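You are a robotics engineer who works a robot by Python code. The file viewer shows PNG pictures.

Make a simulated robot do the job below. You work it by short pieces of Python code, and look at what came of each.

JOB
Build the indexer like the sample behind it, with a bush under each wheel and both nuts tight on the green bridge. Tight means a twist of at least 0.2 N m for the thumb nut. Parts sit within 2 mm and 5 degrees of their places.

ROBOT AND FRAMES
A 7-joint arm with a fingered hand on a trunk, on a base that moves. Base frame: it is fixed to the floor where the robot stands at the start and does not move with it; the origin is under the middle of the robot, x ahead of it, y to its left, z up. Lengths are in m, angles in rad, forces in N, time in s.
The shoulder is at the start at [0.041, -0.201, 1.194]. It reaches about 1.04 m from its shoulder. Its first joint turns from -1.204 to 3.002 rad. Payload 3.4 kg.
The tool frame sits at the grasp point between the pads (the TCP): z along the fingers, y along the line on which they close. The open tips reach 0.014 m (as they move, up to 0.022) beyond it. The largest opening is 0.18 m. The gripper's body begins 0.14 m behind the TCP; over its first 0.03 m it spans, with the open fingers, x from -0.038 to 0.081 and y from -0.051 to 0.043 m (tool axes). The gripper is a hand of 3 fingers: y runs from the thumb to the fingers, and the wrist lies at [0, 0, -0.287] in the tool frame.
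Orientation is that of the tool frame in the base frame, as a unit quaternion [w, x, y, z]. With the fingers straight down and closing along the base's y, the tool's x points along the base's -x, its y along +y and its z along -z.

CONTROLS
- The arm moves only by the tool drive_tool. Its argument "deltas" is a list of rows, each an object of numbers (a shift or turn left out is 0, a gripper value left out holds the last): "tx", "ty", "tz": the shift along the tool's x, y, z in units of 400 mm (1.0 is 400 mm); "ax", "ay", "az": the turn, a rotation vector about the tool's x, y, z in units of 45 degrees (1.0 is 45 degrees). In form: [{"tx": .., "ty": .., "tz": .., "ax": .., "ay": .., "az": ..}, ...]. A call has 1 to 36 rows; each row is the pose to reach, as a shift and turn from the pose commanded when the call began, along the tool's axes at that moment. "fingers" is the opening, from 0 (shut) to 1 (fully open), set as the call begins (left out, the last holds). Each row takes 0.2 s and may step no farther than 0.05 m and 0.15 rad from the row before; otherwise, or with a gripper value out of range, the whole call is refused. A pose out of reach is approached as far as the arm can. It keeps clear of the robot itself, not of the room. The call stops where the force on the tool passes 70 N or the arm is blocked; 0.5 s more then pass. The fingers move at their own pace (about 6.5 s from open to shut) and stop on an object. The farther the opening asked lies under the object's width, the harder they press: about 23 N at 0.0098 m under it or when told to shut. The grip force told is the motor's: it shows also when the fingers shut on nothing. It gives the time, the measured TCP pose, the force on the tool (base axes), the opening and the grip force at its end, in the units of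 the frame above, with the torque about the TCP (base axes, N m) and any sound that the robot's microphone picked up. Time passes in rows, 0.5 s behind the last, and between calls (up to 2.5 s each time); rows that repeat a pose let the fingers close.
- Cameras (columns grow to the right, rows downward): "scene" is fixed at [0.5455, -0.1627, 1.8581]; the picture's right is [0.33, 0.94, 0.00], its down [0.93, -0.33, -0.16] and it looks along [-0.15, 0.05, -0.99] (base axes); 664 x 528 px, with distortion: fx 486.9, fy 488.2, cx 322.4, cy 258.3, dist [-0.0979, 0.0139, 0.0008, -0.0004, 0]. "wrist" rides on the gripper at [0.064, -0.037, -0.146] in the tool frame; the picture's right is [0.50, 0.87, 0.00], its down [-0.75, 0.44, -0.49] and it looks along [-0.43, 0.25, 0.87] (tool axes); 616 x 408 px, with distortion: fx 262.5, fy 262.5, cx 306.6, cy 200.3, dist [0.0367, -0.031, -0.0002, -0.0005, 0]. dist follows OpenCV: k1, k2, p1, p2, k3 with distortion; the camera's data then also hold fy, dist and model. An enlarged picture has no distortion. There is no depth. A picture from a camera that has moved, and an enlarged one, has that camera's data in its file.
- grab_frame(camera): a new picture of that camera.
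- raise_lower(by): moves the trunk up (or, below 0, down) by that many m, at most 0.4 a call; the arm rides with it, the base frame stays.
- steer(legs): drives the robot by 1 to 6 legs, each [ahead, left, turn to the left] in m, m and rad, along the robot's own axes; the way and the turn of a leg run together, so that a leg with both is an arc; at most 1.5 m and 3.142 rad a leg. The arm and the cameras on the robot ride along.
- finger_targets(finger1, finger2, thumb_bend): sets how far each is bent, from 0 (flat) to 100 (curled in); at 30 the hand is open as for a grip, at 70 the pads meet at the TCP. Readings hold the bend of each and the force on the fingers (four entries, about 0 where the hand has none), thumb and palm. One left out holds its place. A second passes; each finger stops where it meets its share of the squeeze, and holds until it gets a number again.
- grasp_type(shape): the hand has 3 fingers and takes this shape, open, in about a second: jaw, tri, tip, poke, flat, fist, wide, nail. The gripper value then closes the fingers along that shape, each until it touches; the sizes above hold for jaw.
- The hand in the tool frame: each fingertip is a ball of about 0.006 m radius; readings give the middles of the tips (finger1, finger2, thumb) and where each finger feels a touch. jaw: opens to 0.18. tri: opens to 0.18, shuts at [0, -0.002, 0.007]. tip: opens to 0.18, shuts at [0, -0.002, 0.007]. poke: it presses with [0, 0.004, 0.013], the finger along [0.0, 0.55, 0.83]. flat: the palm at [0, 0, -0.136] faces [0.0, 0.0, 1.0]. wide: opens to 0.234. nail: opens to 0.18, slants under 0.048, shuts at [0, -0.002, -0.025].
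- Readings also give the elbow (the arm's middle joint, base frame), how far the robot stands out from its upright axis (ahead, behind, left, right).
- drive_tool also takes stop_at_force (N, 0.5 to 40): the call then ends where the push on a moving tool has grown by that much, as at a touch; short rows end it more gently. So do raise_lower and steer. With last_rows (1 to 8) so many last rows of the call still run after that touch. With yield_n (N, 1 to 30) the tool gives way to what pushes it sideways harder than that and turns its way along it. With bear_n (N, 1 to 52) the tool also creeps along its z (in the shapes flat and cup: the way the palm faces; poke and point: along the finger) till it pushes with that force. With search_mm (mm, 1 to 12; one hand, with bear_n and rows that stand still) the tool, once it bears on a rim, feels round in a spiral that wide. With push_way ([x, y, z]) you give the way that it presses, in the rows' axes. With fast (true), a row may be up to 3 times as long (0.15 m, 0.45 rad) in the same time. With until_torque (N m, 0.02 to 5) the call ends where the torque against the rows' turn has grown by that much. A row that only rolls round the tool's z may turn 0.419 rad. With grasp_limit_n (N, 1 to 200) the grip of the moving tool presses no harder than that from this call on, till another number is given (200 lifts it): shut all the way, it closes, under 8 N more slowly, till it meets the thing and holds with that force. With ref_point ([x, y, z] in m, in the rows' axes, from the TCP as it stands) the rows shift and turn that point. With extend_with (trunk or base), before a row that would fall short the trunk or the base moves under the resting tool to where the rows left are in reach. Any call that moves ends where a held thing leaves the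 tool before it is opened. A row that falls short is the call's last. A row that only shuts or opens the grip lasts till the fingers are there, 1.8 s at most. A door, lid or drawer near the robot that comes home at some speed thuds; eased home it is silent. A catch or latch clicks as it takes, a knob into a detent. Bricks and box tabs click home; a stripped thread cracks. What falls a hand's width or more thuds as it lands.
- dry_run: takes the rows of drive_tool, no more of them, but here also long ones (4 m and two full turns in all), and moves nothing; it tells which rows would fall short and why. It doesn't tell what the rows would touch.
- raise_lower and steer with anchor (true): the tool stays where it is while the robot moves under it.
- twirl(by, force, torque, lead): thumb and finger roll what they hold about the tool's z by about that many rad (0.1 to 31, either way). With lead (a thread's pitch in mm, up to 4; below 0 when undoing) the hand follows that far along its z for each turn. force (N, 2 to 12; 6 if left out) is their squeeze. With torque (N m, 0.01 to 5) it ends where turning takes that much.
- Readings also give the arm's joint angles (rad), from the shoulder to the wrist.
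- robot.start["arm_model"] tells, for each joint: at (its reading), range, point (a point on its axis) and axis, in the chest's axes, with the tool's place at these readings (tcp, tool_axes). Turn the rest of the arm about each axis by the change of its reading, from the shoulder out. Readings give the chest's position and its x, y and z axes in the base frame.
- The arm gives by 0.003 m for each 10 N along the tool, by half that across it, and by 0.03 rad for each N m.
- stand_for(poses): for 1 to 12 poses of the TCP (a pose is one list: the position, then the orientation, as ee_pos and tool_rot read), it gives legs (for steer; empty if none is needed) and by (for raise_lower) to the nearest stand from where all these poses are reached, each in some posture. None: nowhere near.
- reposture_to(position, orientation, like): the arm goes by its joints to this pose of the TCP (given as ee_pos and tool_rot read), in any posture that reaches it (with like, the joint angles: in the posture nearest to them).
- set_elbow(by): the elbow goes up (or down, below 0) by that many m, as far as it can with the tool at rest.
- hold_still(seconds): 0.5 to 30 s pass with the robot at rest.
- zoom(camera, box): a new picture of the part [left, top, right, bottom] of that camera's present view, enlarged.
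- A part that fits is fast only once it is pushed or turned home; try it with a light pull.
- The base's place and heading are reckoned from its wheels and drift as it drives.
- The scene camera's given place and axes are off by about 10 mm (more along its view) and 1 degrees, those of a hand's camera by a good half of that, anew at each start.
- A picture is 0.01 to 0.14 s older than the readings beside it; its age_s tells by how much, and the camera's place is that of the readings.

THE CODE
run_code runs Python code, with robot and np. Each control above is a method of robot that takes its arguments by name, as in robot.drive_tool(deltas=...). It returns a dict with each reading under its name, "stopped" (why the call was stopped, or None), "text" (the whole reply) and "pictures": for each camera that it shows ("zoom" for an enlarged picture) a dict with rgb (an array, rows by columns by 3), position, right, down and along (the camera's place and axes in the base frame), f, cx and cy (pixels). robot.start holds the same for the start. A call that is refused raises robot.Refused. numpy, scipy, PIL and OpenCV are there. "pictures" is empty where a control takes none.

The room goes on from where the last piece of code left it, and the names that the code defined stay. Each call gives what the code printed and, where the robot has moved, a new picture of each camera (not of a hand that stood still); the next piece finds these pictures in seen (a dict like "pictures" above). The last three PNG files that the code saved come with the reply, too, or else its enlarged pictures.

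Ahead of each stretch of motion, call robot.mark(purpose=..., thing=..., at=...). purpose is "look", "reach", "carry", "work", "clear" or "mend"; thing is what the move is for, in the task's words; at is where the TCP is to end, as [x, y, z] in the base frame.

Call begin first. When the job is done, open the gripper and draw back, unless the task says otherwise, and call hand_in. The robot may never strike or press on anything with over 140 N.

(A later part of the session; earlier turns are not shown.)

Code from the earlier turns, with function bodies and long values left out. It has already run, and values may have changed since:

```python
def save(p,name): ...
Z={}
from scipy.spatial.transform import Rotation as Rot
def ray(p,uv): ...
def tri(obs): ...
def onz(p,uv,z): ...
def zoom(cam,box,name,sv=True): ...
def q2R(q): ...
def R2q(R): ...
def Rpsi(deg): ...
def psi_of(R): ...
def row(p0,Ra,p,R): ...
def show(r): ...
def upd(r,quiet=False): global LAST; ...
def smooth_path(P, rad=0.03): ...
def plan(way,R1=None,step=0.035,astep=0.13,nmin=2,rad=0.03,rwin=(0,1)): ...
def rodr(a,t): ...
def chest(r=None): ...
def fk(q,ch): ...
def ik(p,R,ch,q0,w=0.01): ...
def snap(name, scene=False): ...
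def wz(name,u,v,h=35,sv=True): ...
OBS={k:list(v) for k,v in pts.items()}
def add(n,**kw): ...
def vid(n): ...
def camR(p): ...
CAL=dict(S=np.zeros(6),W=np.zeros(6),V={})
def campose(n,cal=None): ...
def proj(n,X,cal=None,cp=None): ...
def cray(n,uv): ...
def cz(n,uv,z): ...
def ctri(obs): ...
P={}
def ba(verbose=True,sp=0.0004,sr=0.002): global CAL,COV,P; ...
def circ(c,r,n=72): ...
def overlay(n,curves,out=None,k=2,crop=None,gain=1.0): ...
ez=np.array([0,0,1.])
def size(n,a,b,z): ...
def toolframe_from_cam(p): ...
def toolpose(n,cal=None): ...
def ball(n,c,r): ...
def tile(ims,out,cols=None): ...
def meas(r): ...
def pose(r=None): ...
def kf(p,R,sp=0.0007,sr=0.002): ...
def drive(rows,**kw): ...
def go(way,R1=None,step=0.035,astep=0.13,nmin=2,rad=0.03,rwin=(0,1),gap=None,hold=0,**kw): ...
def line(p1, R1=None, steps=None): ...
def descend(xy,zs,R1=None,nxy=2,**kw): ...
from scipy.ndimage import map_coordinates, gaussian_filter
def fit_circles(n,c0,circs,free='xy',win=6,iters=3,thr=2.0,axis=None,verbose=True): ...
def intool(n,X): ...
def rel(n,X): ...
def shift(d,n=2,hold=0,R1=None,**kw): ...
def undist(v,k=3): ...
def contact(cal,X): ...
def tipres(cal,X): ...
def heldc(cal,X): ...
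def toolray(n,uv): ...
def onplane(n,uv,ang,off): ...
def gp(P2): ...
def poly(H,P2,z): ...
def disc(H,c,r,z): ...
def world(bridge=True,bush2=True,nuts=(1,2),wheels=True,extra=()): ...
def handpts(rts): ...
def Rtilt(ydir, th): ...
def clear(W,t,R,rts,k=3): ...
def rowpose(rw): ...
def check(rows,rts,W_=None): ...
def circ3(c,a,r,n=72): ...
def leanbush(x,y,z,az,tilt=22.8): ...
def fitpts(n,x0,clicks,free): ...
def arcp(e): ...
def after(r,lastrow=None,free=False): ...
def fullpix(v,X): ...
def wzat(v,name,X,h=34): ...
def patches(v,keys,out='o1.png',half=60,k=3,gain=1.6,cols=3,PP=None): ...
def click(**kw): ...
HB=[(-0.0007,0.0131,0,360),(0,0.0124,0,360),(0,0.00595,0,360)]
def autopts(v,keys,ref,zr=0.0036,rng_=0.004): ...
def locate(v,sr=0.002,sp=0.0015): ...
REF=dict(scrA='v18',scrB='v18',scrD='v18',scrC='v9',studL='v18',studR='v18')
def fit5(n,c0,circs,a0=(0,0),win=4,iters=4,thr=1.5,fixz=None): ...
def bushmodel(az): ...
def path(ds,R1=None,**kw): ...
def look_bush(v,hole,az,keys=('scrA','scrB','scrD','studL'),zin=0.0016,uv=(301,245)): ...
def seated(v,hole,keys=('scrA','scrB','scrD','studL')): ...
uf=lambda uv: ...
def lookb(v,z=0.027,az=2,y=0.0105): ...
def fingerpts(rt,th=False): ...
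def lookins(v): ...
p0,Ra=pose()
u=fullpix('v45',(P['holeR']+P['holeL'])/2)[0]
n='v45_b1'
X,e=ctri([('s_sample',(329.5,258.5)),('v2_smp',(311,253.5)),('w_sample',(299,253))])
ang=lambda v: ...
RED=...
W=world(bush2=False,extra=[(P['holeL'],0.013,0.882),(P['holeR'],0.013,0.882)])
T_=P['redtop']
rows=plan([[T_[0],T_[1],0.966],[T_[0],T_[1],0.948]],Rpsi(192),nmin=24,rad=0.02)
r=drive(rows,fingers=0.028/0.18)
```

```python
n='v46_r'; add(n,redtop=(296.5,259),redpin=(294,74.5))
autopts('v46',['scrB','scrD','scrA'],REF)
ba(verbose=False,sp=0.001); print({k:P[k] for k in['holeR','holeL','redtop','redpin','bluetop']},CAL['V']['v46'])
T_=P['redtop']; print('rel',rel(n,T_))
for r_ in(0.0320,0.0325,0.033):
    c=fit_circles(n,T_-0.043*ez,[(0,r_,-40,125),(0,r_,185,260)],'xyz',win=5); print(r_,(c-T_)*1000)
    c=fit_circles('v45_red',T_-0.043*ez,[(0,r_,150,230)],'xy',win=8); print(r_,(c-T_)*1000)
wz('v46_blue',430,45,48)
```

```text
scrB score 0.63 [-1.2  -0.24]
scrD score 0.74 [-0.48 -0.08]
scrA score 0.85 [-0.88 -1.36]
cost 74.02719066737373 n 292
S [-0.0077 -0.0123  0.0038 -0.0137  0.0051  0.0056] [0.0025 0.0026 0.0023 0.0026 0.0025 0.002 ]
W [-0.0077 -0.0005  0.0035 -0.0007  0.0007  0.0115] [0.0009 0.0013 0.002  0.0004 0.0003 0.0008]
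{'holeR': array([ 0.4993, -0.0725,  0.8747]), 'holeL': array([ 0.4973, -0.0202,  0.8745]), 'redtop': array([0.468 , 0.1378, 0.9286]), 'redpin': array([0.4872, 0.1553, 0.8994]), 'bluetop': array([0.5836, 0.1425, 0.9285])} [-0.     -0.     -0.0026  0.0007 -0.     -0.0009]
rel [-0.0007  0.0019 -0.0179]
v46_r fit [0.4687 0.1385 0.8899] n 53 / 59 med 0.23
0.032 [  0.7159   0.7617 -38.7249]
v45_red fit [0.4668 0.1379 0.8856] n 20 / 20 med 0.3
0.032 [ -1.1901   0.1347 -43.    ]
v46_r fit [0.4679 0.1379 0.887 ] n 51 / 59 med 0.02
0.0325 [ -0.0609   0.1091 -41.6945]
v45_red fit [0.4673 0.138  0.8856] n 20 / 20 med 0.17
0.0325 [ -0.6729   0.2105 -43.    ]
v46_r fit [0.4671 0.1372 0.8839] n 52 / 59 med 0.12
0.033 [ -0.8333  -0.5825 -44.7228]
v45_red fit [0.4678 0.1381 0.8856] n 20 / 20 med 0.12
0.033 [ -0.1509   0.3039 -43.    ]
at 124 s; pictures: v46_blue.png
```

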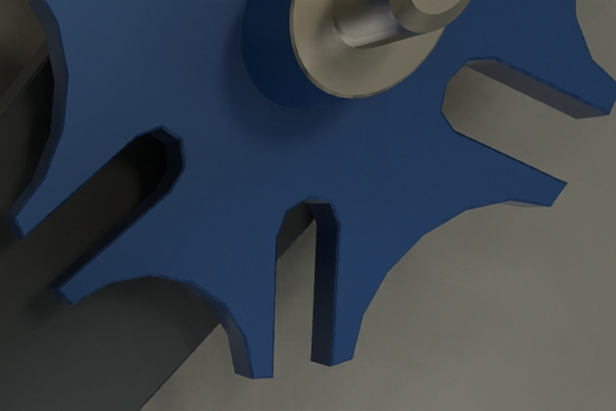

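```python
p0,_=pose()
r=go([p0+[-0.0004,0.0014,-0.006],p0+[-0.0004,0.0014,-0.0335]],Rpsi(192),nmin=7,gap=0.021,rad=0.003)
snap('v47'); n='v47_r'; wz(n,308,165,58,False)
def redfit(n,zin=-0.016,show=True):
    t,R=toolpose(n); az=psi_of(R)+210
    M=[(0,0.0034,0,360),(-0.0015,0.005,0,360),(-0.0417,0.0325,az-70,az+70),(-0.0417,0.0325,az+105,az+160),(-0.0417,0.0325,az+200,az+255)]
    c=fit_circles(n,t+R@[0,0,zin],M[2:],'xy',win=12,iters=5,verbose=False); c=fit_circles(n,c,M[2:],'xyz',win=5,verbose=False)
    x,pp=fit5(n,c,M,win=5); print('top in tool',intool(n,x[:3])*1000)
    a=np.array([x[3],x[4],1]); best=None
    for da in(-8,-4,0,4,8):
        q=x[:3]-0.0293*a+0.0261*np.array([np.cos(np.radians(az+da)),np.sin(np.radians(az+da)),0])
    if show: overlay(n,[pp],'o1.png',gain=1.3)
    return x
x=redfit(n)
```

```text
7 rows
t 126.0 pos [0.4675 0.137  0.913 ] psi -167.94 zaxis [ 0.0002 -0.002  -1.    ] F [-0.7, -0.4, -0.2] T [-0.01, 0.0, 0.0] gap 0.0208 grip 0.1 ff [0.0, 0.0, 0.0, 0.0, 0.0, 0.0] stopped None
   extra {"joints allow a turn about the tool's z of": [3.316, -2.618]}
   EST [0.4677 0.1379 0.9136] psi -167.99 [ 0.     -0.0001 -1.    ]
v47_r fit [ 0.468   0.139   0.9295 -0.0037 -0.0028] n 232 / 241 med 0.26
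top in tool [  1.2501  -0.8891 -16.9545]
at 126 s; pictures: scene, wrist, o1.png
```

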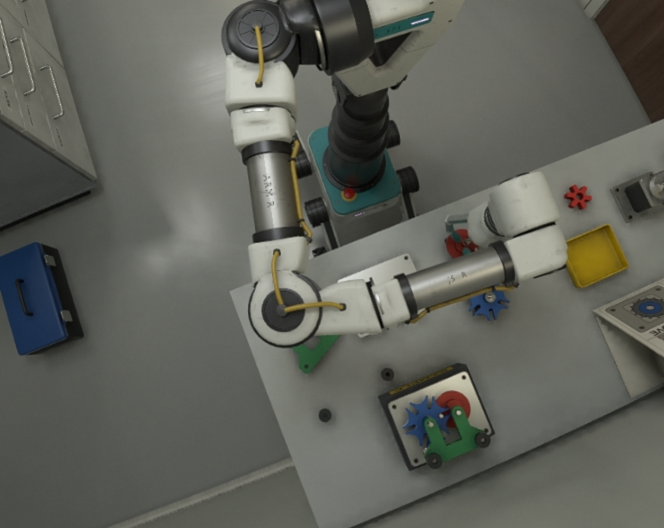

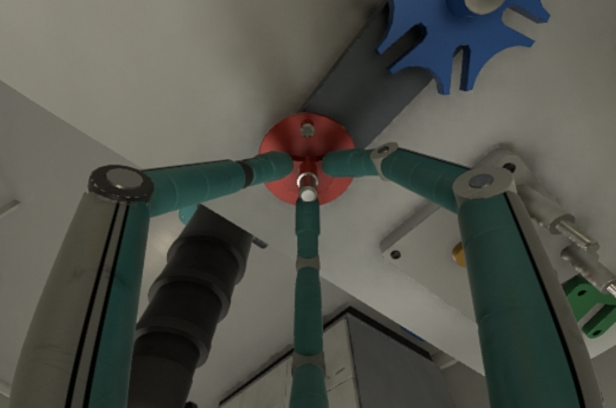

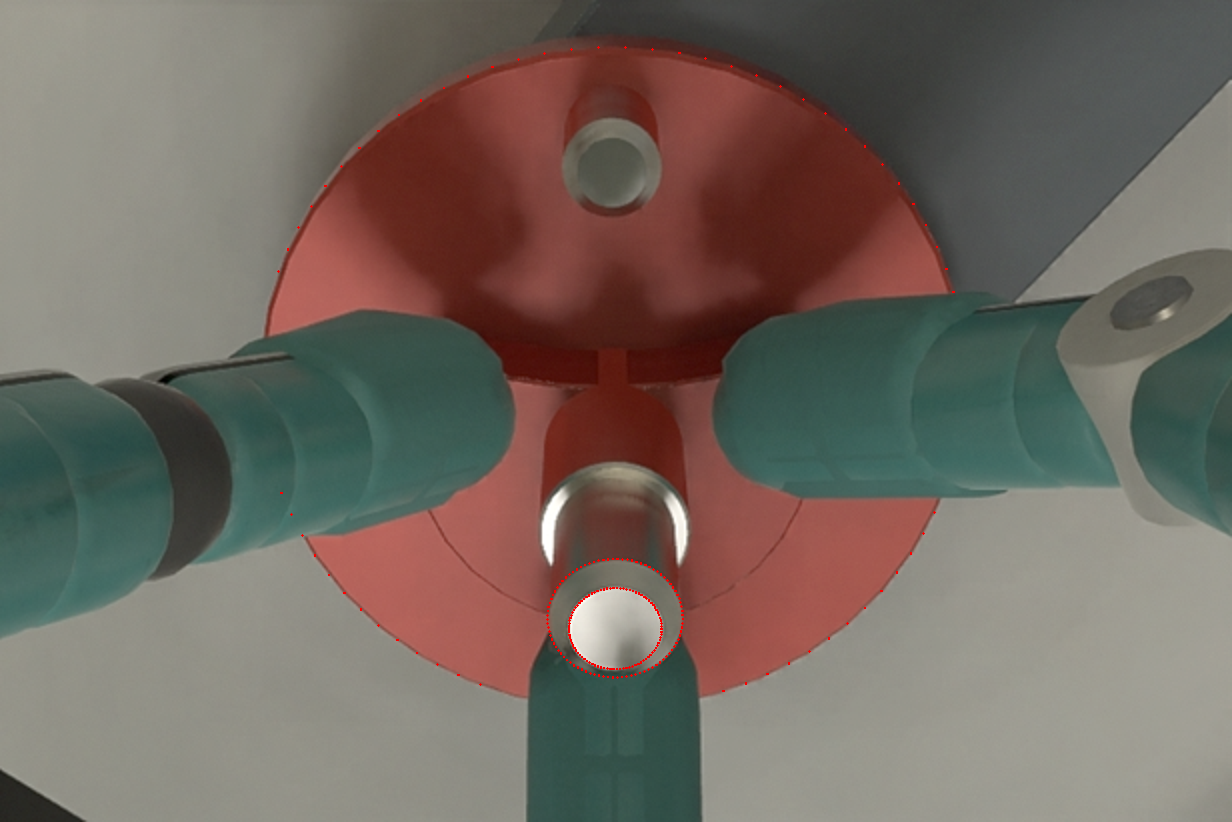

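```python
r=path([(0.9,0.4,0.2)]*5,gap=0,grasp_limit_n=7.8)
print(r['fingertips'],r.get('touch'))
snap('v48'); n='v48_r'; wz(n,308,165,58,False); x=redfit(n)
```

```text
t 127.2 pos [0.4687 0.1392 0.9153] psi -167.94 zaxis [ 0.0002 -0.002  -1.    ] F [0.8, -0.5, -0.8] T [0.0, -0.02, -0.01] gap 0.0097 grip 5.4 ff [4.3, 5.1, 0.0, 0.0, 4.7, 0.1] stopped None
   extra {'mean force': [-0.2, 0.08, 0.11], 'touch': [[0.0051, 0.0028, 0.0073], [-0.0055, 0.0044, 0.0068], [0.0, -0.0056, 0.007]], "joints allow a turn about the tool's z of": [3.316, -2.618]}
   EST [0.4688 0.1384 0.914 ] psi -167.99 [ 0.0001 -0.0003 -1.    ]
[[0.0089, 0.0048, 0.0066], [-0.0089, 0.0051, 0.006], [-0.0003, -0.0095, 0.0072]] [[0.0051, 0.0028, 0.0073], [-0.0055, 0.0044, 0.0068], [0.0, -0.0056, 0.007]]
v48_r fit [ 0.4702  0.1383  0.9303 -0.0025 -0.0017] n 232 / 241 med 0.26
top in tool [  0.9394  -0.3606 -16.8917]
at 127 s; pictures: scene, wrist, o1.png
```

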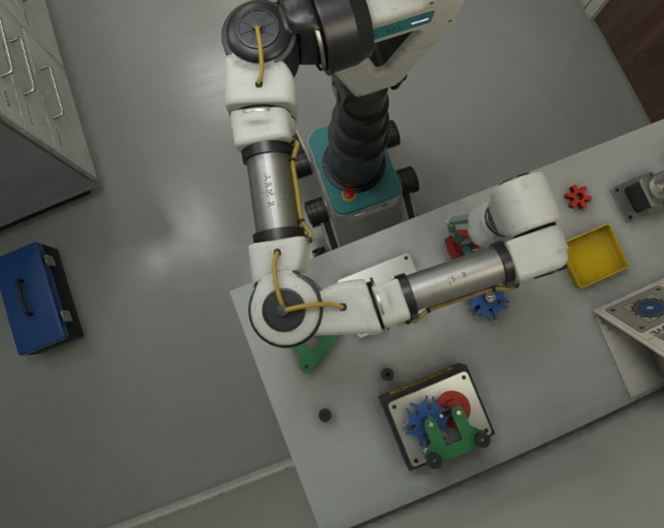

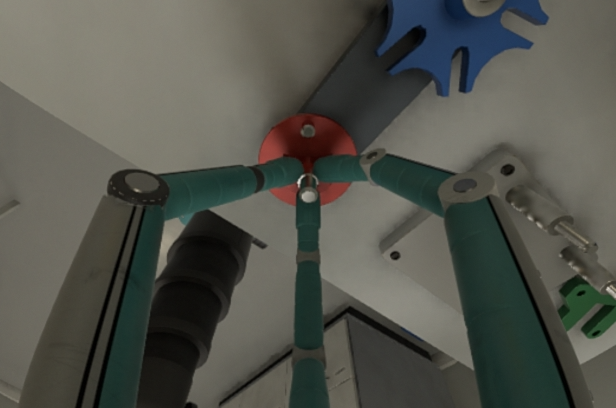

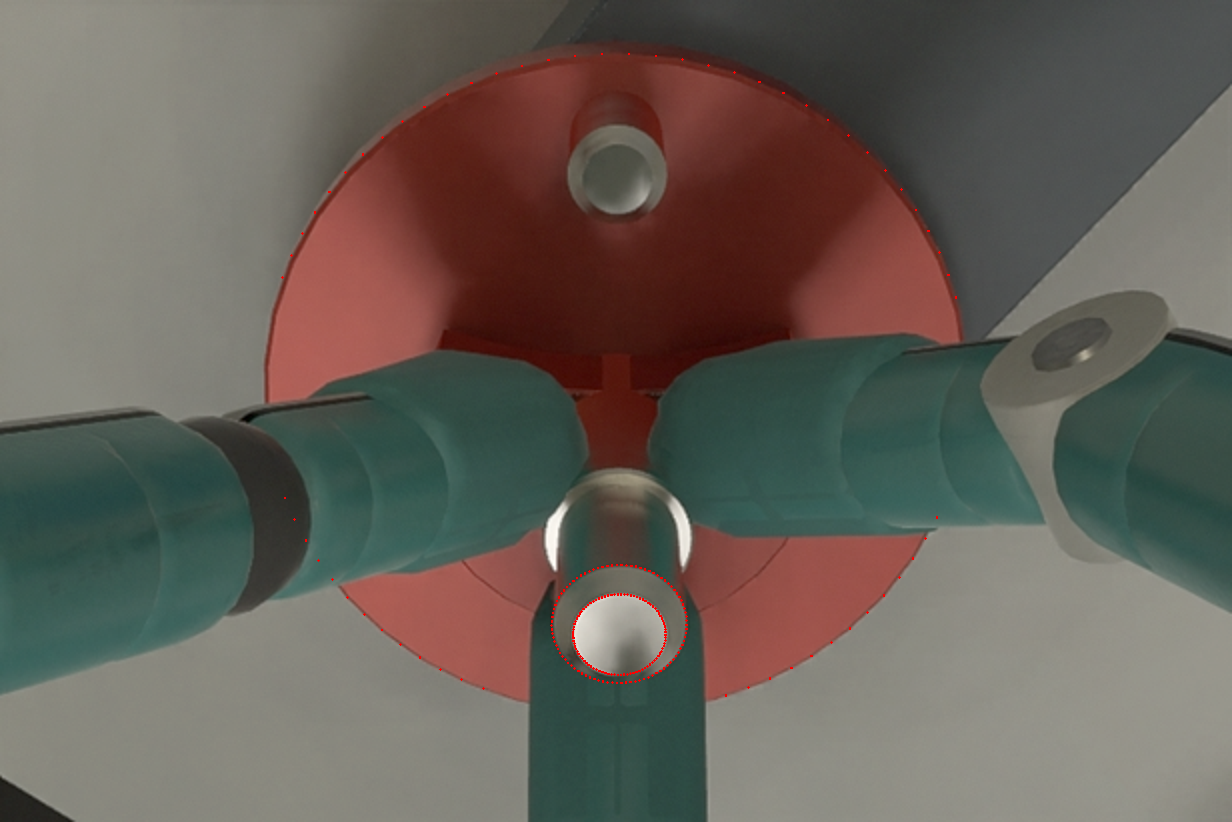

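```python
hL=P['holeL']; robot.mark(purpose='carry',thing='red wheel',at=[hL[0],hL[1],0.916])
r=path([(0,0,2),(0,0,6),(0,0,10),(0,0,12)])
print(r['fingertips'],r.get('touch'))
snap('v49'); n='v49_r'; wz(n,308,165,58,False); x=redfit(n)
```

```text
t 128.5 pos [0.4686 0.1374 0.9276] psi -167.94 zaxis [ 0.0002 -0.002  -1.    ] F [-0.8, 0.4, -1.4] T [-0.01, 0.01, 0.03] gap 0.0097 grip 7.6 ff [6.4, 6.9, 0.0, 0.0, 6.7, 0.0] stopped None
   extra {'touch': [[0.0049, 0.0035, 0.007], [-0.0065, 0.0046, 0.0072], [-0.0003, -0.0062, 0.0074]], "joints allow a turn about the tool's z of": [3.316, -2.618]}
   EST [0.4686 0.1381 0.9263] psi -167.99 [ 0.0001 -0.0004 -1.    ]
[[0.0089, 0.0048, 0.0066], [-0.0089, 0.0051, 0.006], [-0.0003, -0.0095, 0.0072]] [[0.0049, 0.0035, 0.007], [-0.0065, 0.0046, 0.0072], [-0.0003, -0.0062, 0.0074]]
v49_r fit [ 0.469   0.1386  0.9431 -0.0026 -0.0063] n 229 / 241 med 0.26
top in tool [  0.9     -0.3701 -16.9078]
at 129 s; pictures: scene, wrist, o1.png
```

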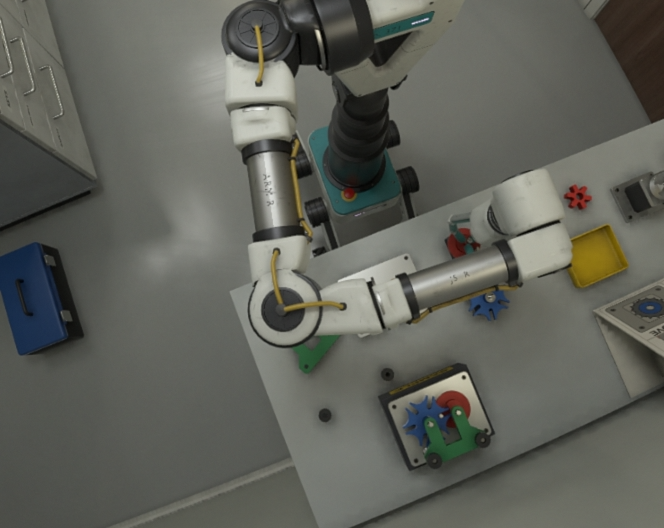

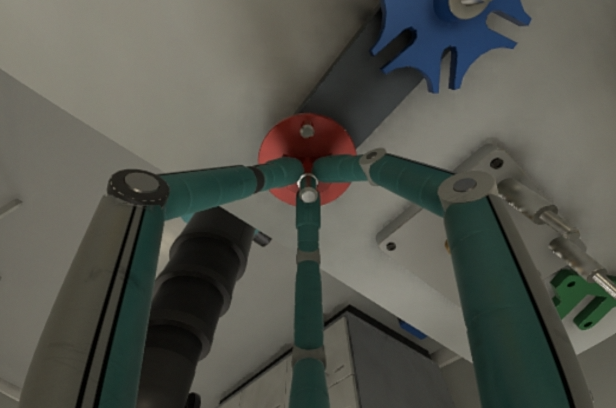

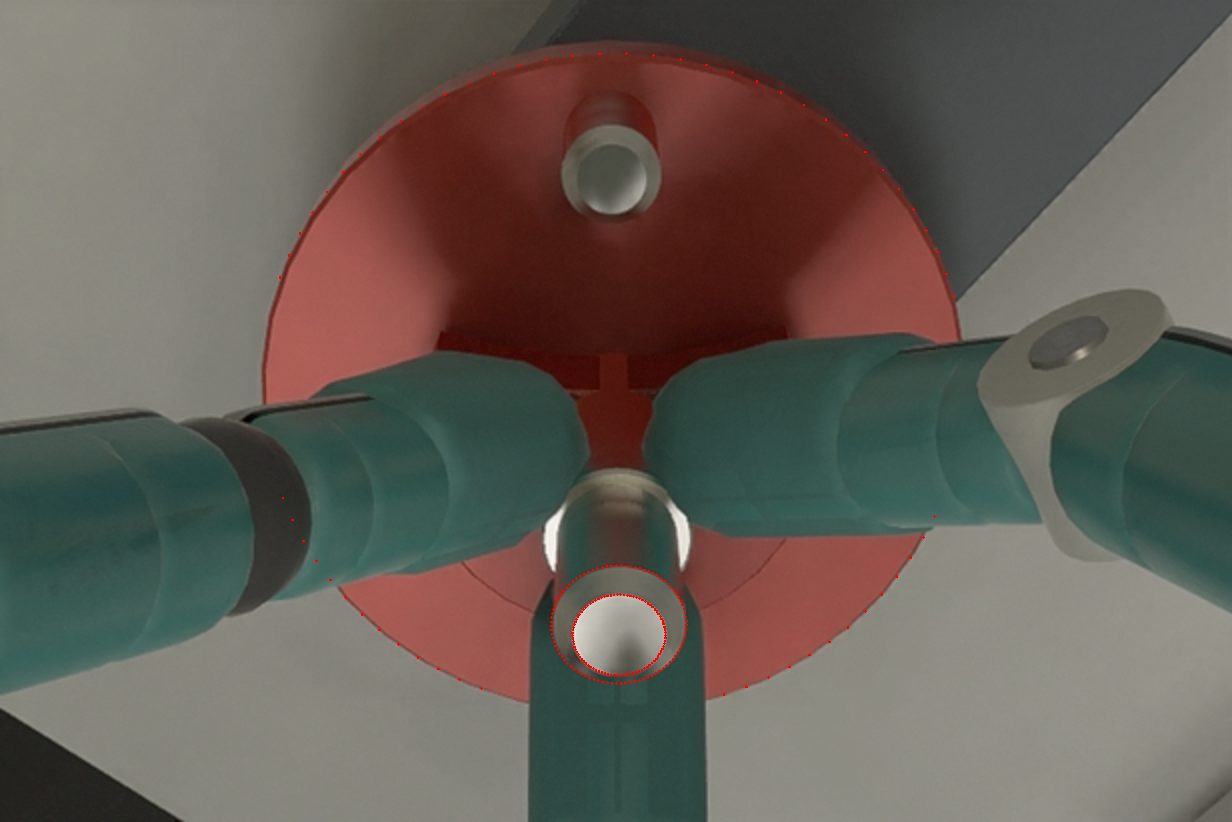

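```python
p0,_=pose(); RI=Rpsi(61.6); gi=np.array([hL[0],hL[1],0.9375])-RI@np.array([0.0007,-0.0004,0])
rows=plan([p0+[0,0,0.026],[gi[0],gi[1],0.952],gi],RI,step=0.02,astep=0.145,rad=0.014,rwin=(0.04,0.95)); check(rows,(10,10,10)); print(len(rows),robot.dry_run(deltas=rows)['text'].split('\n')[0])
r=drive(rows); print(r['joint angles'])
snap('v50',True); undist('v50'); n='v50_r'; wz(n,308,165,58,False); x=redfit(n)
patches('v50',['scrA','scrB','scrC','scrD','studR','studL'],'o2.png',half=90,k=2)
```

```text
[('f20', -2.4), ('f20', -2.4), ('f20', -2.4), ('f20', -1.9), ('f21', 2.6), ('th1', 6.9), ('th1', 8.6), ('th1', 13.3), ('th2', 21.6), ('th2', 30.8), ('th2', 41.6), ('f21', 48.4), ('f21', 54.9), ('f22', 61.8), ('th6', 52.0), ('th7', 41.1), ('th7', 33.4), ('th6', 30.1), ('th6', 31.1), ('th5', 34.2), ('th5', 36.7), ('th5', 36.2), ('th6', 34.9), ('th6', 34.1), ('th6', 33.9)]
25 every row is in reach
t 133.7 pos [ 0.4974 -0.0171  0.9377] psi 61.59 zaxis [-0.0024 -0.0038 -1.    ] F [0.1, -0.3, -0.9] T [0.0, 0.06, 0.02] gap 0.0084 grip 7.6 ff [6.5, 7.1, 0.0, 0.0, 7.0, 0.0] stopped None
   extra {'touch': [[0.005, 0.0031, 0.0067], [-0.0059, 0.0043, 0.0067], [-0.0001, -0.0059, 0.0072]], "joints allow a turn about the tool's z of": [1.222, -4.712]}
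   EST [ 0.4972 -0.0186  0.9377] psi 61.60 [-0.0002 -0.0003 -1.    ]
[1.585, 0.731, -1.419, 2.002, -1.564, 1.698, 1.765]
v50_r fit [ 0.4968 -0.0189  0.9546  0.0018  0.0228] n 230 / 241 med 0.25
top in tool [  0.5338  -0.159  -16.4024]
at 134 s; pictures: scene, wrist, o1.png, o2.png
```

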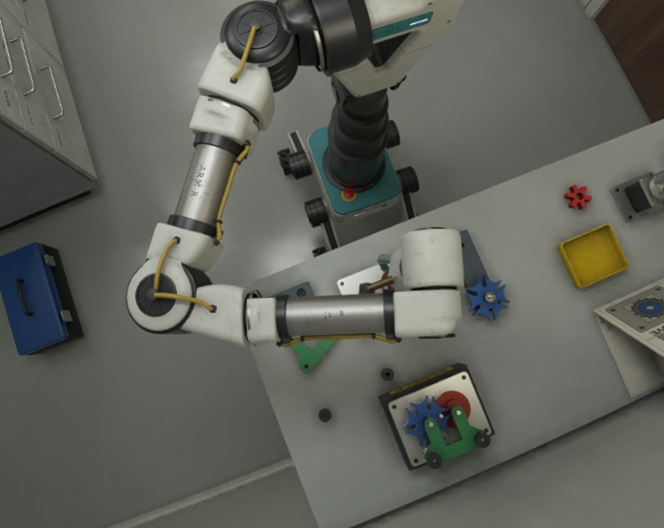

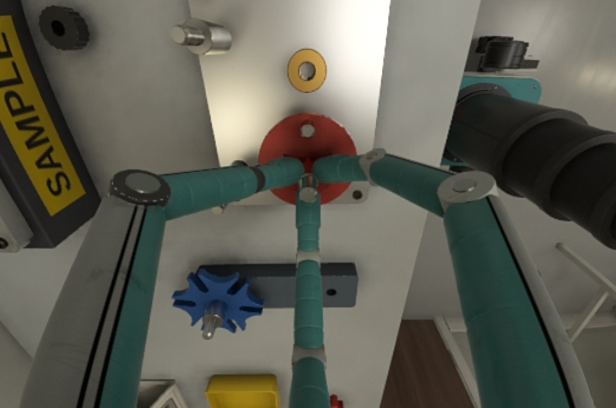

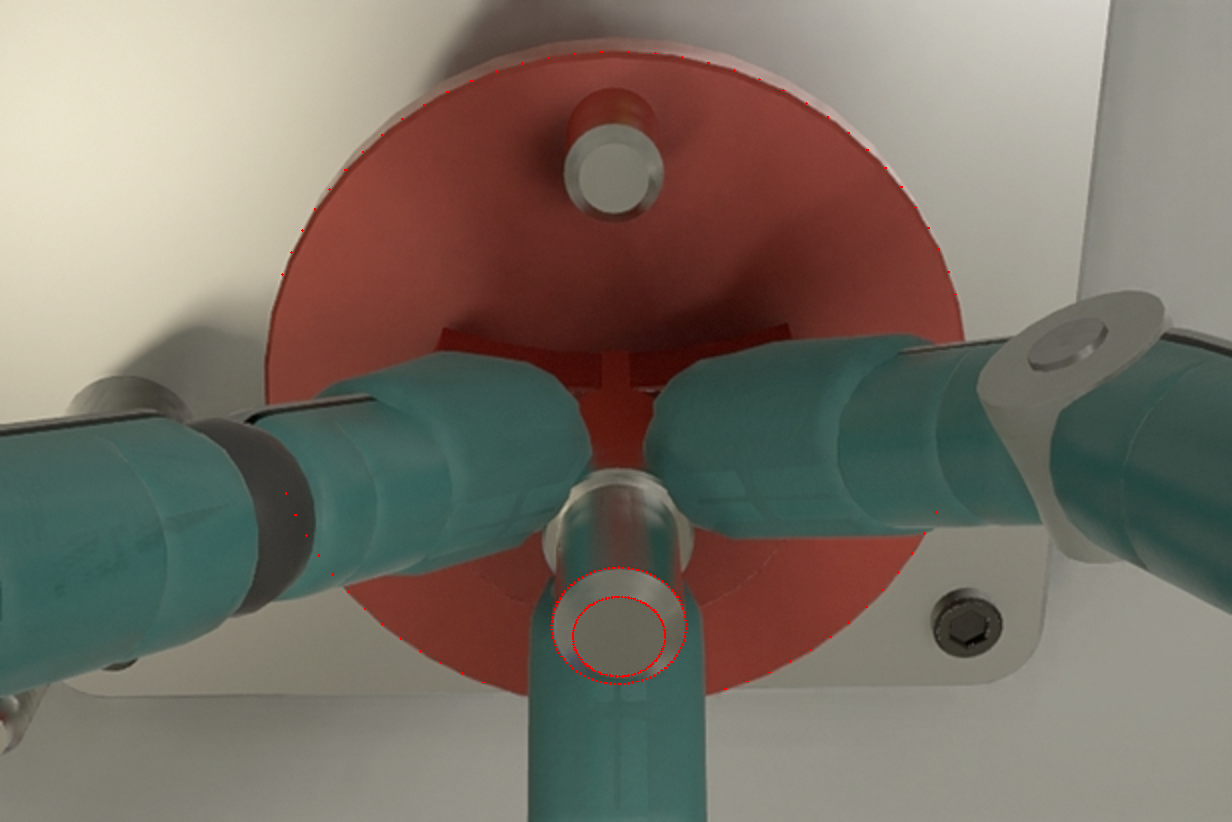

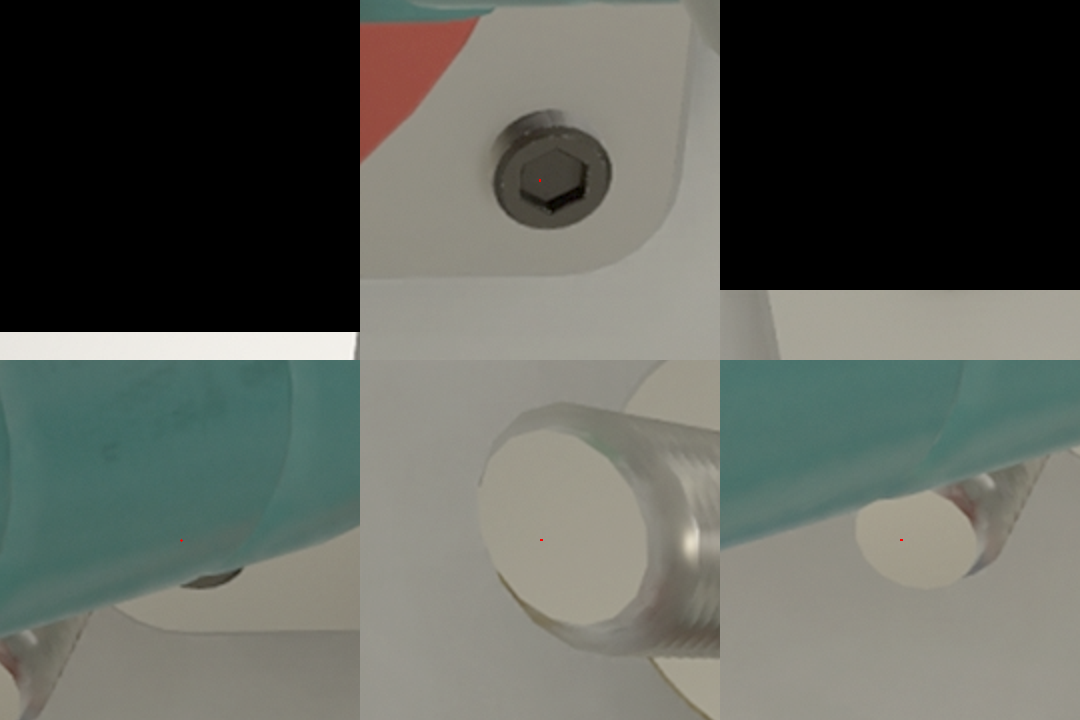

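```python
click(scrB=(553,181),studR=(563,526),studL=(917,538))
n=wzat('v50','bR',P['holeR']); c=fit_circles(n,P['holeR']+0.0075*ez+[-0.0008,0,0],HB[1:],'xy',win=8,iters=5); add(n,bR=tuple(proj(n,c)[0])); add('v45_b1',bR=(457,147),bL=(160,284.5))
add('v21_b1',bL=tuple(proj('v21_b1',fit_circles('v21_b1',P['holeL']+0.007*ez,HB[1:],'xy',win=5))[0]))
autopts('v50',['nut2'],dict(nut2='v14'),zr=0.005)
ba(verbose=False,sp=0.001); print({k:P[k] for k in['holeR','holeL','bR','bL','studR','studL']},CAL['V']['v50'])
def redpose(n,top,pin):
    t,R=toolpose(n); A=cz(n,top,t[2]+0.0169); B=cz(n,pin,t[2]+0.0169-0.0292)
    c=fit_circles(n,A,[(-0.0417,0.0325,psi_of(R)+210+a,psi_of(R)+210+b_) for a,b_ in((-70,70),(105,160),(200,255))],'xy',win=4,verbose=False)
    tilt=(A-c)[:2]/0.0417; print(n,'tilt',tilt,'pin dir %.2f r %.2f'%(ang(B[:2]-(A[:2]-0.0292*tilt)),1000*np.linalg.norm(B[:2]-(A[:2]-0.0292*tilt))))
    return A,A-0.066*np.r_[tilt,1]
redpose('v48_r',(309.5,317.25),(308.25,89.25))
A,B=redpose('v50_r',(309.25,318),(306.5,88.75)); print('top-bush',(A-P['bL'])*1000,'bottom-bush',(B-P['bL'])*1000)
```

```text
v50_bR fit [ 0.4985 -0.0729  0.8822] n 180 / 180 med 0.49
v21_b1 fit [ 0.4972 -0.0201  0.8815] n 163 / 180 med 0.47
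nut2 score 0.95 [-0.88 -0.32]
cost 75.43305469657295 n 302
S [-0.0077 -0.0119  0.0033 -0.0141  0.005   0.0058] [0.0025 0.0026 0.0022 0.0025 0.0024 0.0019]
W [-0.0075 -0.0002  0.0031 -0.0008  0.0007  0.0116] [0.0008 0.0012 0.0019 0.0003 0.0003 0.0007]
{'holeR': array([ 0.4992, -0.0725,  0.8747]), 'holeL': array([ 0.4972, -0.0202,  0.8745]), 'bR': array([ 0.4993, -0.0727,  0.8826]), 'bL': array([ 0.4972, -0.0201,  0.8817]), 'studR': array([ 0.5562, -0.089 ,  0.9382]), 'studL': array([0.5525, 0.0011, 0.938 ])} [-0.0009 -0.0003  0.0007  0.0007  0.0003 -0.0003]
v48_r tilt [-0.0022 -0.0014] pin dir 41.96 r 25.41
v50_r tilt [0.0017 0.0145] pin dir -87.85 r 25.39
top-bush [ 0.402  1.147 73.023] bottom-bush [0.2899 0.1902 7.023 ]
at 134 s; pictures: 421_zoom.png, 422_zoom.png
```

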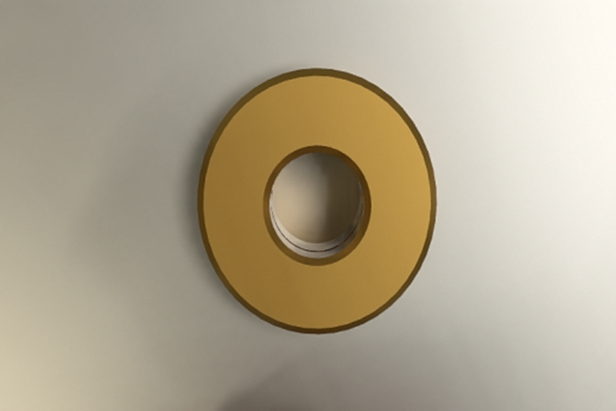

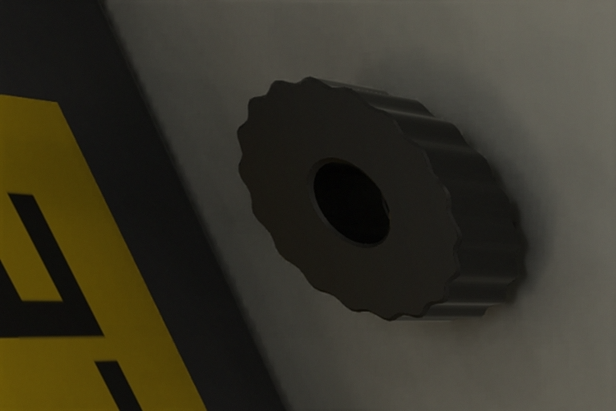

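```python
def relmove(ds,rv=(0,0,0),about=0.05,**kw):
    # shifts in mm (base axes) of the point 'about' m below the TCP, plus a small turn rv (base axes) reached in the first two rows
    p0,Ra=pose(); c=p0+Ra@[0,0,about]; rows=[]
    for i,d in enumerate(ds):
        E=Rot.from_rotvec(np.array(rv)*min(1,(i+1)/2)).as_matrix(); rows.append(row(p0,Ra,c+np.array(d)/1000+E@(p0-c),E@Ra))
    if 'gap' in kw: kw['fingers']=float(kw.pop('gap')/0.18)
    return drive(rows,**kw)
r=relmove([(-0.2,-0.1,-2),(-0.3,-0.2,-4.5),(-0.3,-0.2,-6)],rv=(0.009,0,0))
R50={k:'v50' for k in('scrB','studR','bR','nut2')}
def lookred(v):
    snap(v); undist(v); autopts(v,['scrB','studR'],R50,zr=0.003); autopts(v,['bR','nut2'],R50,zr=0.006); locate(v)
    n=v+'_r'; wz(n,308,165,58,False); t,R=toolpose(n)
    A=fit_circles(n,t+R@[0.0008,-0.0003,-0.0169],[(0,0.0034,0,360),(-0.0015,0.005,0,360)],'xy',win=5,verbose=False)
    Bp=fit_circles(n,cz(n,(306.5,88.75),t[2]+0.0169-0.0292),[(0,0.00285,0,360),(-0.0012,0.004,0,360)],'xy',win=6,iters=5,verbose=False)
    A,B=redpose(n,proj(n,A)[0],proj(n,Bp)[0]); print('px',proj(n,A),proj(n,Bp)); print('top-bush',(A-P['bL'])*1000,'bottom-bush',(B-P['bL'])*1000)
    overlay(n,[circ(A,.0034),circ(Bp,.00285)],'o1.png',k=1,gain=1.3)
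lookred('v51')
```

```text
t 134.5 pos [ 0.4962 -0.0184  0.9327] psi 61.59 zaxis [ 0.0014  0.0055 -1.    ] F [1.3, -0.7, 0.2] T [-0.01, 0.0, -0.03] gap 0.0084 grip 7.1 ff [6.5, 7.3, 0.0, 0.1, 7.0, 0.0] stopped None
   extra {'touch': [[0.0043, 0.0032, 0.0063], [-0.0058, 0.0038, 0.0071], [-0.0006, -0.006, 0.0061]], "joints allow a turn about the tool's z of": [1.222, -4.712]}
   EST [ 0.4967 -0.0189  0.9319] psi 61.60 [-0.0001  0.0084 -1.    ]
scrB score 0.99 [-0.72  0.8 ]
studR score 0.99 [-0.56  0.24]
bR score 0.99 [-0.64  0.4 ]
nut2 score 0.99 [-0.08  0.32]
v51 corr [-0.0018  0.0016  0.0005  0.0007 -0.0003 -0.0005] res [ 0.1 -0.4 -0.3  0.2  0.2 -0.3  0.2  0.2]
v51_r tilt [0.0003 0.009 ] pin dir -87.85 r 25.46
px [[309.1604 318.4536]] [[306.5256  88.5923]]
top-bush [ 0.0588  0.4645 66.5369] bottom-bush [ 0.0358 -0.1302  0.5369]
at 135 s; pictures: scene, wrist, o1.png
```

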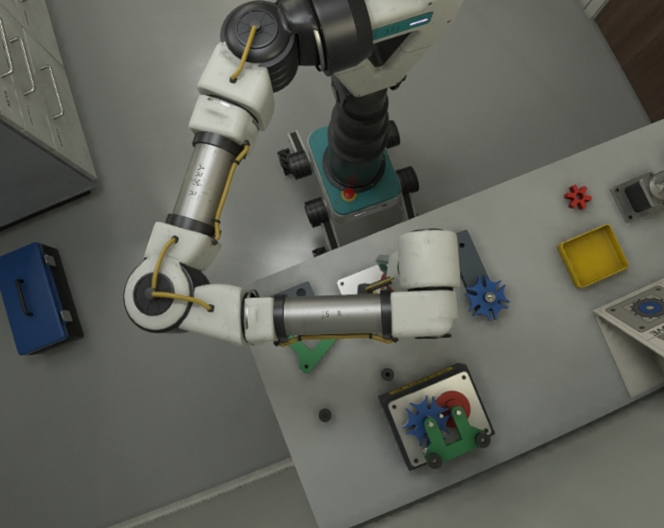

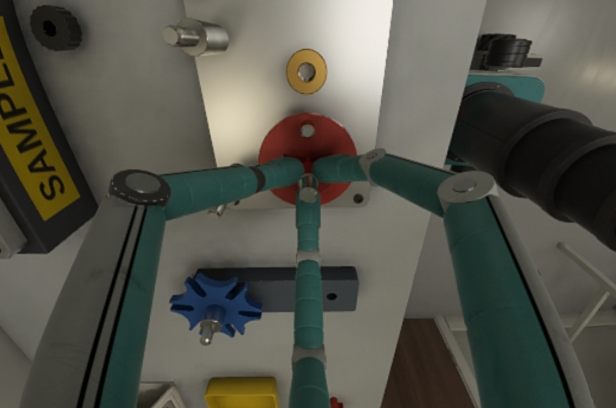

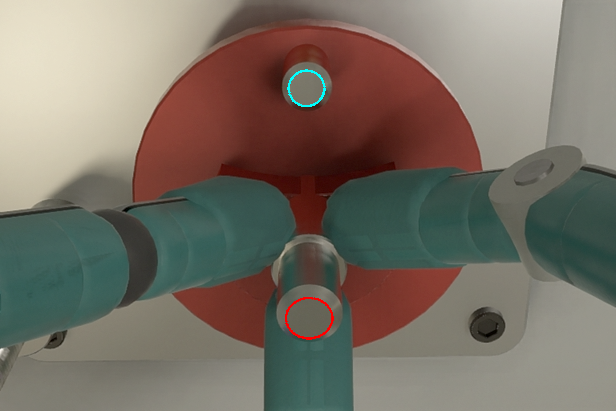

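```python
r=relmove([(0,0,-1.2),(0,0,-2.4),(0,0,-3.8),(0,-0.1,-5.5),(0,-0.1,-8),(0,-0.2,-11),(0,-0.2,-14),(0,-0.2,-16),(0,-0.2,-17.2),(0,-0.2,-18),(0,-0.2,-18.7),(0,-0.2,-19.3)],stop_at_force=3)
lookred('v52')
```

```text
t 137.1 pos [ 0.4963 -0.0197  0.9165] psi 61.59 zaxis [ 0.0014  0.0055 -1.    ] F [-0.9, -1.0, 0.0] T [-0.01, -0.02, 0.01] gap 0.009 grip 7.5 ff [7.0, 8.0, 0.0, 0.0, 7.2, 0.1] stopped stopped in row 11: the force on the tool changed by as much as was asked; the commanded pose now lies on the row's line, as far along as the tool got
   extra {'touch': [[0.0052, 0.0021, 0.0074], [-0.0062, 0.0025, 0.0067], [-0.0005, -0.006, 0.0065]], "joints allow a turn about the tool's z of": [1.222, -4.712], 'stopped in row 11': "the force on the tool changed by as much as was asked; the commanded pose now lies on the row's line, as far along as the tool got"}
   EST [ 0.4966 -0.0198  0.9161] psi 61.60 [-0.      0.0081 -1.    ]
scrB score 0.98 [-0.24 -0.32]
studR score 0.96 [-0.32 -0.64]
bR score 0.97 [-0.16 -0.48]
nut2 score 0.99 [-0.24 -0.4 ]
v52 corr [-0.0031  0.0007 -0.0001  0.0002  0.0006 -0.    ] res [-0.  -0.3 -0.2  0.3  0.1 -0.3  0.3  0.1]
v52_r tilt [0.0038 0.014 ] pin dir -87.81 r 25.45
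px [[307.9892 319.0334]] [[305.9722  88.4235]]
top-bush [ 0.1602  0.0165 50.7451] bottom-bush [ -0.0913  -0.906  -15.2549]
at 137 s; pictures: scene, wrist, o1.png
```

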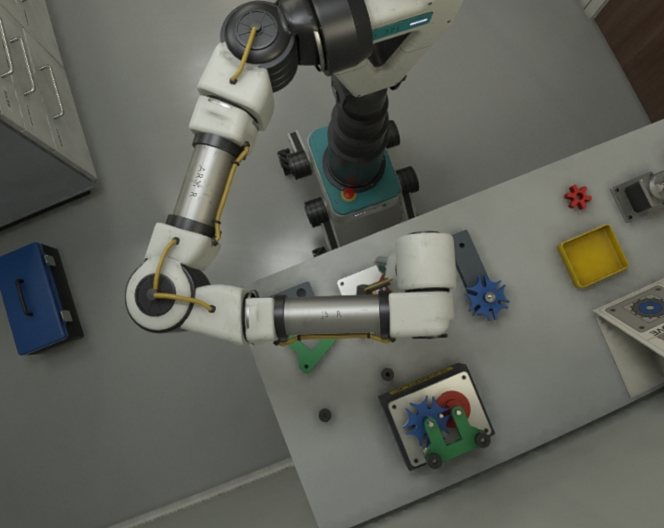

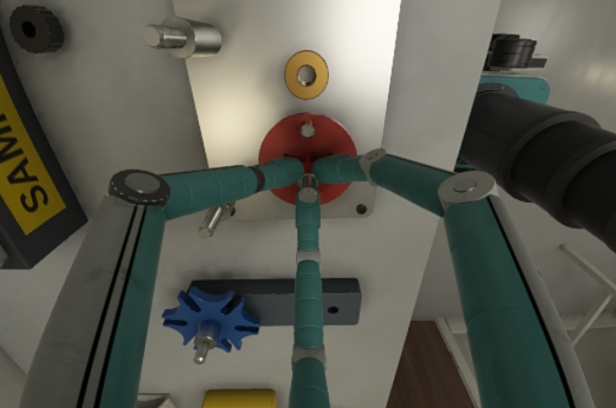

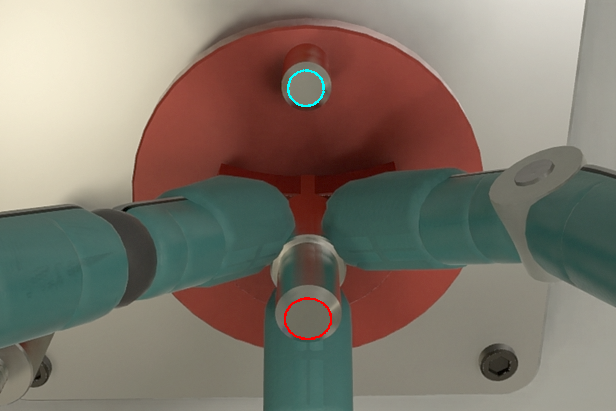

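```python
wzat('v52','blue',P['bluetop']-0.03*ez,44)
TB=P['bluetop']
def bluecurves(T,a0,dz=-0.0340,tilt=(0,0)):
    out=[]; c=T+dz*np.r_[tilt,1]
    for k in range(6):
        a=np.radians(a0+60*k); e=np.array([np.cos(a),np.sin(a),0]); m=np.array([-e[1],e[0],0])
        for s in(-1,1): out.append(c+np.outer(np.linspace(0.026,0.044,12),e)+s*0.0050*m)
    return np.vstack(out)
def fitslots(n,T,a0,dz=-0.0340,win=5,free=('a',)):
    img=np.stack([gaussian_filter(np.asarray(Z[n]['rgb'])[...,k].astype(float),0.8) for k in range(3)],-1); b=(img[...,2]-img[...,0])/(img.sum(2)+20); best=[]
    lum=img.sum(2)
    for a in np.arange(a0-30,a0+30,0.2):
        c=T+dz*ez; sc=0
        for k in range(6):
            an=np.radians(a+60*k); e=np.array([np.cos(an),np.sin(an),0]); m=np.array([-e[1],e[0],0])
            for s in(-1,1):
                for w,sg in((0.0060,1),(0.0040,-1)):
                    uv=proj(n,c+np.outer(np.linspace(0.027,0.043,10),e)+s*w*m); sc+=sg*map_coordinates(img[...,2]-img[...,0],[uv[:,1],uv[:,0]],order=1).sum()
        best.append((sc,a))
    return max(best)[1]
for n in('s_wheels','v52_blue','v46_blue'): print(n,fitslots(n,TB,90))
a0=fitslots('s_wheels',TB,90)
tile([overlay(n,[bluecurves(TB,a0),circ(TB-0.0165*ez,.010)],k=2,crop=c_,gain=1.6) for n,c_ in(('s_wheels',[260,250,520,500]),('v52_blue',[50,30,580,411]))],'o1.png')
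print('sample slots',fitslots('s_sample',P['smpBlue'],90))
```

```text
s_wheels 112.40000000000074
v52_blue 112.20000000000074
v46_blue 112.80000000000075
sample slots 92.60000000000046
at 137 s; pictures: none, as the robot has not moved
```

```python
p0,Ra=pose(); robot.mark(purpose='clear',thing='red wheel',at=(p0+[0,0,0.042]).tolist())
rows=[row(p0,Ra,p0,Ra)]*3+plan([p0+[0,0,0.042]],Rpsi(70),nmin=4,rwin=(0.3,1))
r=drive(rows,fingers=0.032/0.18)
v='v53'; snap(v); undist(v); autopts(v,['scrB','studR'],R50,zr=0.003); autopts(v,['bR','nut2'],R50,zr=0.006); locate(v)
n=v+'_r'; wz(n,308,140,55,False); az=70+210
M=[(0,0.0034,0,360),(-0.0015,0.005,0,360),(-0.0417,0.0325,az-90,az+90),(-0.0417,0.0325,az+140,az+220)]
c=fit_circles(n,np.r_[P['bL'][:2],0.931],M[2:],'xyz',win=6); x,pp=fit5(n,c,M,win=5); print((x[:3]-P['bL'])*1000)
overlay(n,[pp],'o1.png',gain=1.3)
```

```text
t 140.1 pos [ 0.4962 -0.0192  0.9575] psi 70.05 zaxis [-0.0056  0.001  -1.    ] F [0.1, 0.7, -1.0] T [-0.03, -0.02, -0.02] gap 0.0317 grip 0.1 ff [0.0, 0.0, 0.1, 0.1, 0.0, 0.0] stopped None
   extra {"joints allow a turn about the tool's z of": [1.396, -4.538]}
   EST [ 0.4968 -0.0195  0.9579] psi 70.01 [-0.0006  0.0003 -1.    ]
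scrB score 0.98 [0.96 0.56]
studR score 0.87 [1.36 0.  ]
bR score 0.96 [1.2  0.16]
nut2 out
v53 corr [-0.0012  0.0003  0.0002 -0.0012 -0.     -0.0008] res [-0.2 -0.2 -0.2  0.1  0.4 -0. ]
v53_r fit [ 0.4972 -0.0207  0.9326] n 65 / 65 med 0.02
v53_r fit [ 0.4972 -0.0206  0.9327 -0.0013  0.0032] n 239 / 245 med 0.25
[-0.0173 -0.5219 50.9195]
at 140 s; pictures: scene, wrist, o1.png
```

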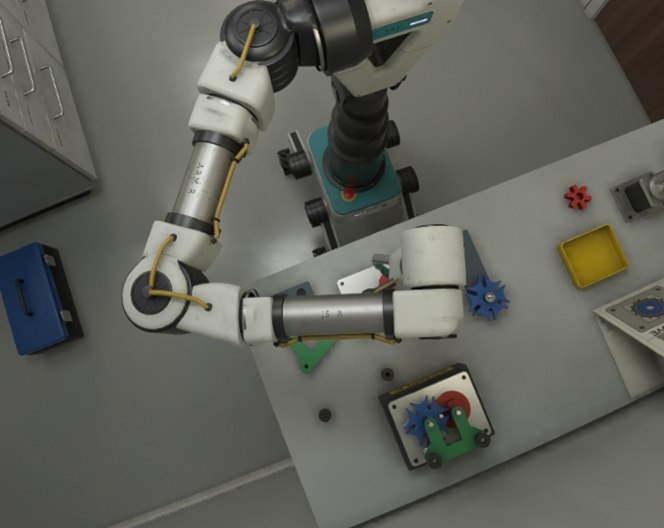

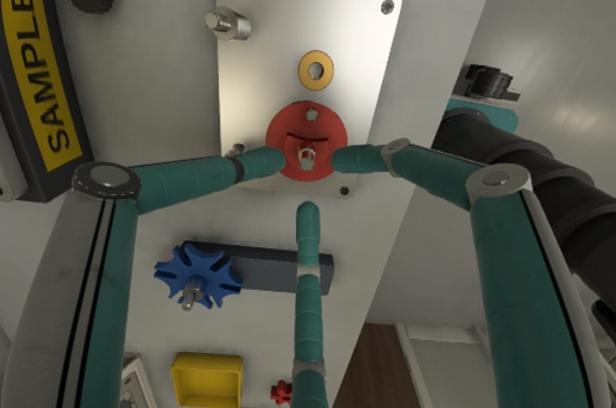

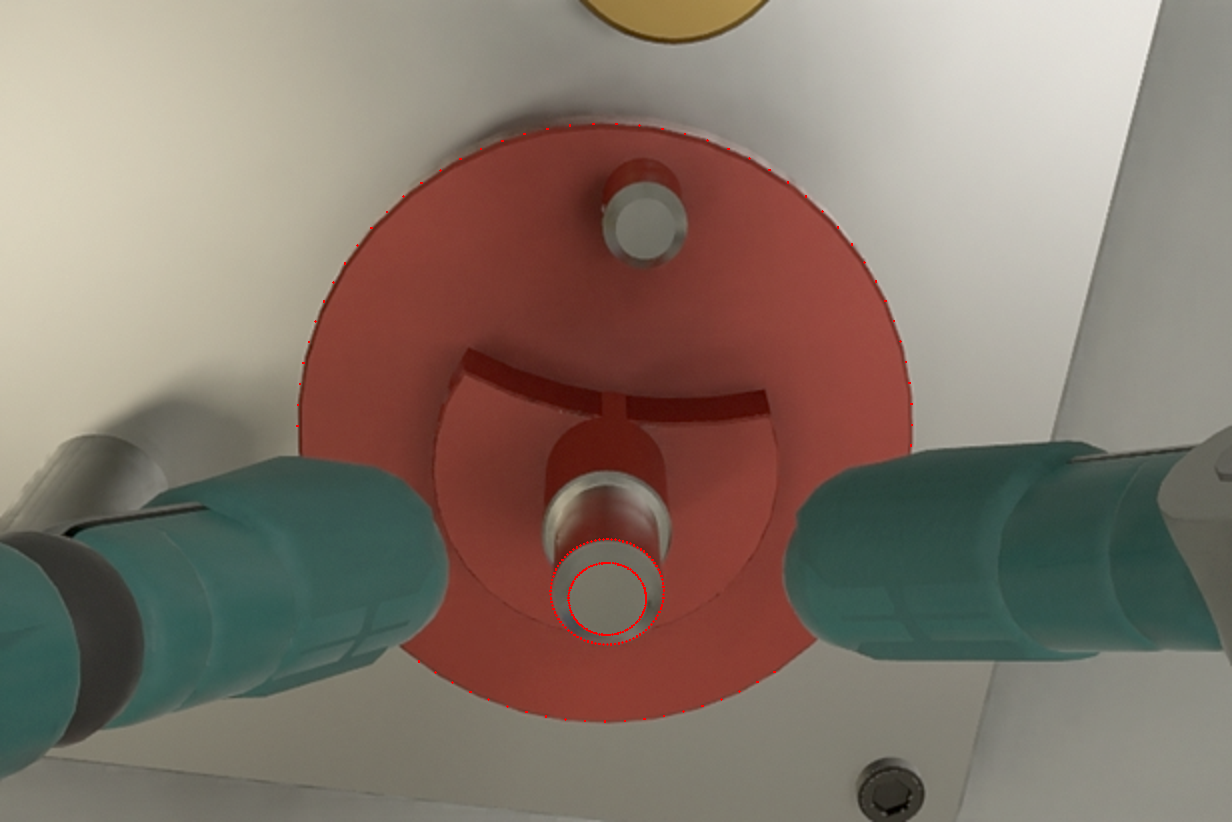

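```python
add('v53_r',rtop=(303.7,299),rpin=(322,114))
robot.mark(purpose='reach',thing='blue wheel',at=[TB[0],TB[1],TB[2]-0.017])
p0,_=pose()
rows=plan([p0+[0.005,0.03,0.005],[TB[0],TB[1],0.962],[TB[0],TB[1],0.946]],Rpsi(142.2),step=0.03,astep=0.145,rad=0.02); print(len(rows),robot.dry_run(deltas=rows)['text'].split('\n')[0]); check(rows,(22,22,22))
r=drive(rows); print(r['joint angles'])
v='v54'; snap(v,True); undist(v); n=v+'_b'; wz(n,308,145,66)
```

```text
13 every row is in reach
[('th2', 33.5), ('th2', 28.5), ('th2', 24.0), ('th2', 25.1), ('th0', 37.5), ('f12', 39.2), ('f15', 45.7), ('th1', 31.6), ('th1', 19.0), ('th1', 18.2), ('th1', 17.5), ('f10', 11.5), ('f10', 9.4)]
t 143.2 pos [0.5814 0.1432 0.9479] psi 142.30 zaxis [-0.0006 -0.0019 -1.    ] F [0.4, 0.1, 0.8] T [-0.01, -0.01, -0.02] gap 0.0317 grip 0.1 ff [0.0, 0.0, 0.1, 0.1, 0.0, 0.0] stopped None
   extra {"joints allow a turn about the tool's z of": [2.618, -3.316]}
   EST [0.5827 0.1429 0.9465] psi 142.20 [-0.0001 -0.0003 -1.    ]
[1.623, 0.269, -1.443, 1.503, -1.599, 1.696, 0.321]
at 143 s; pictures: scene, wrist, v54_b.png
```

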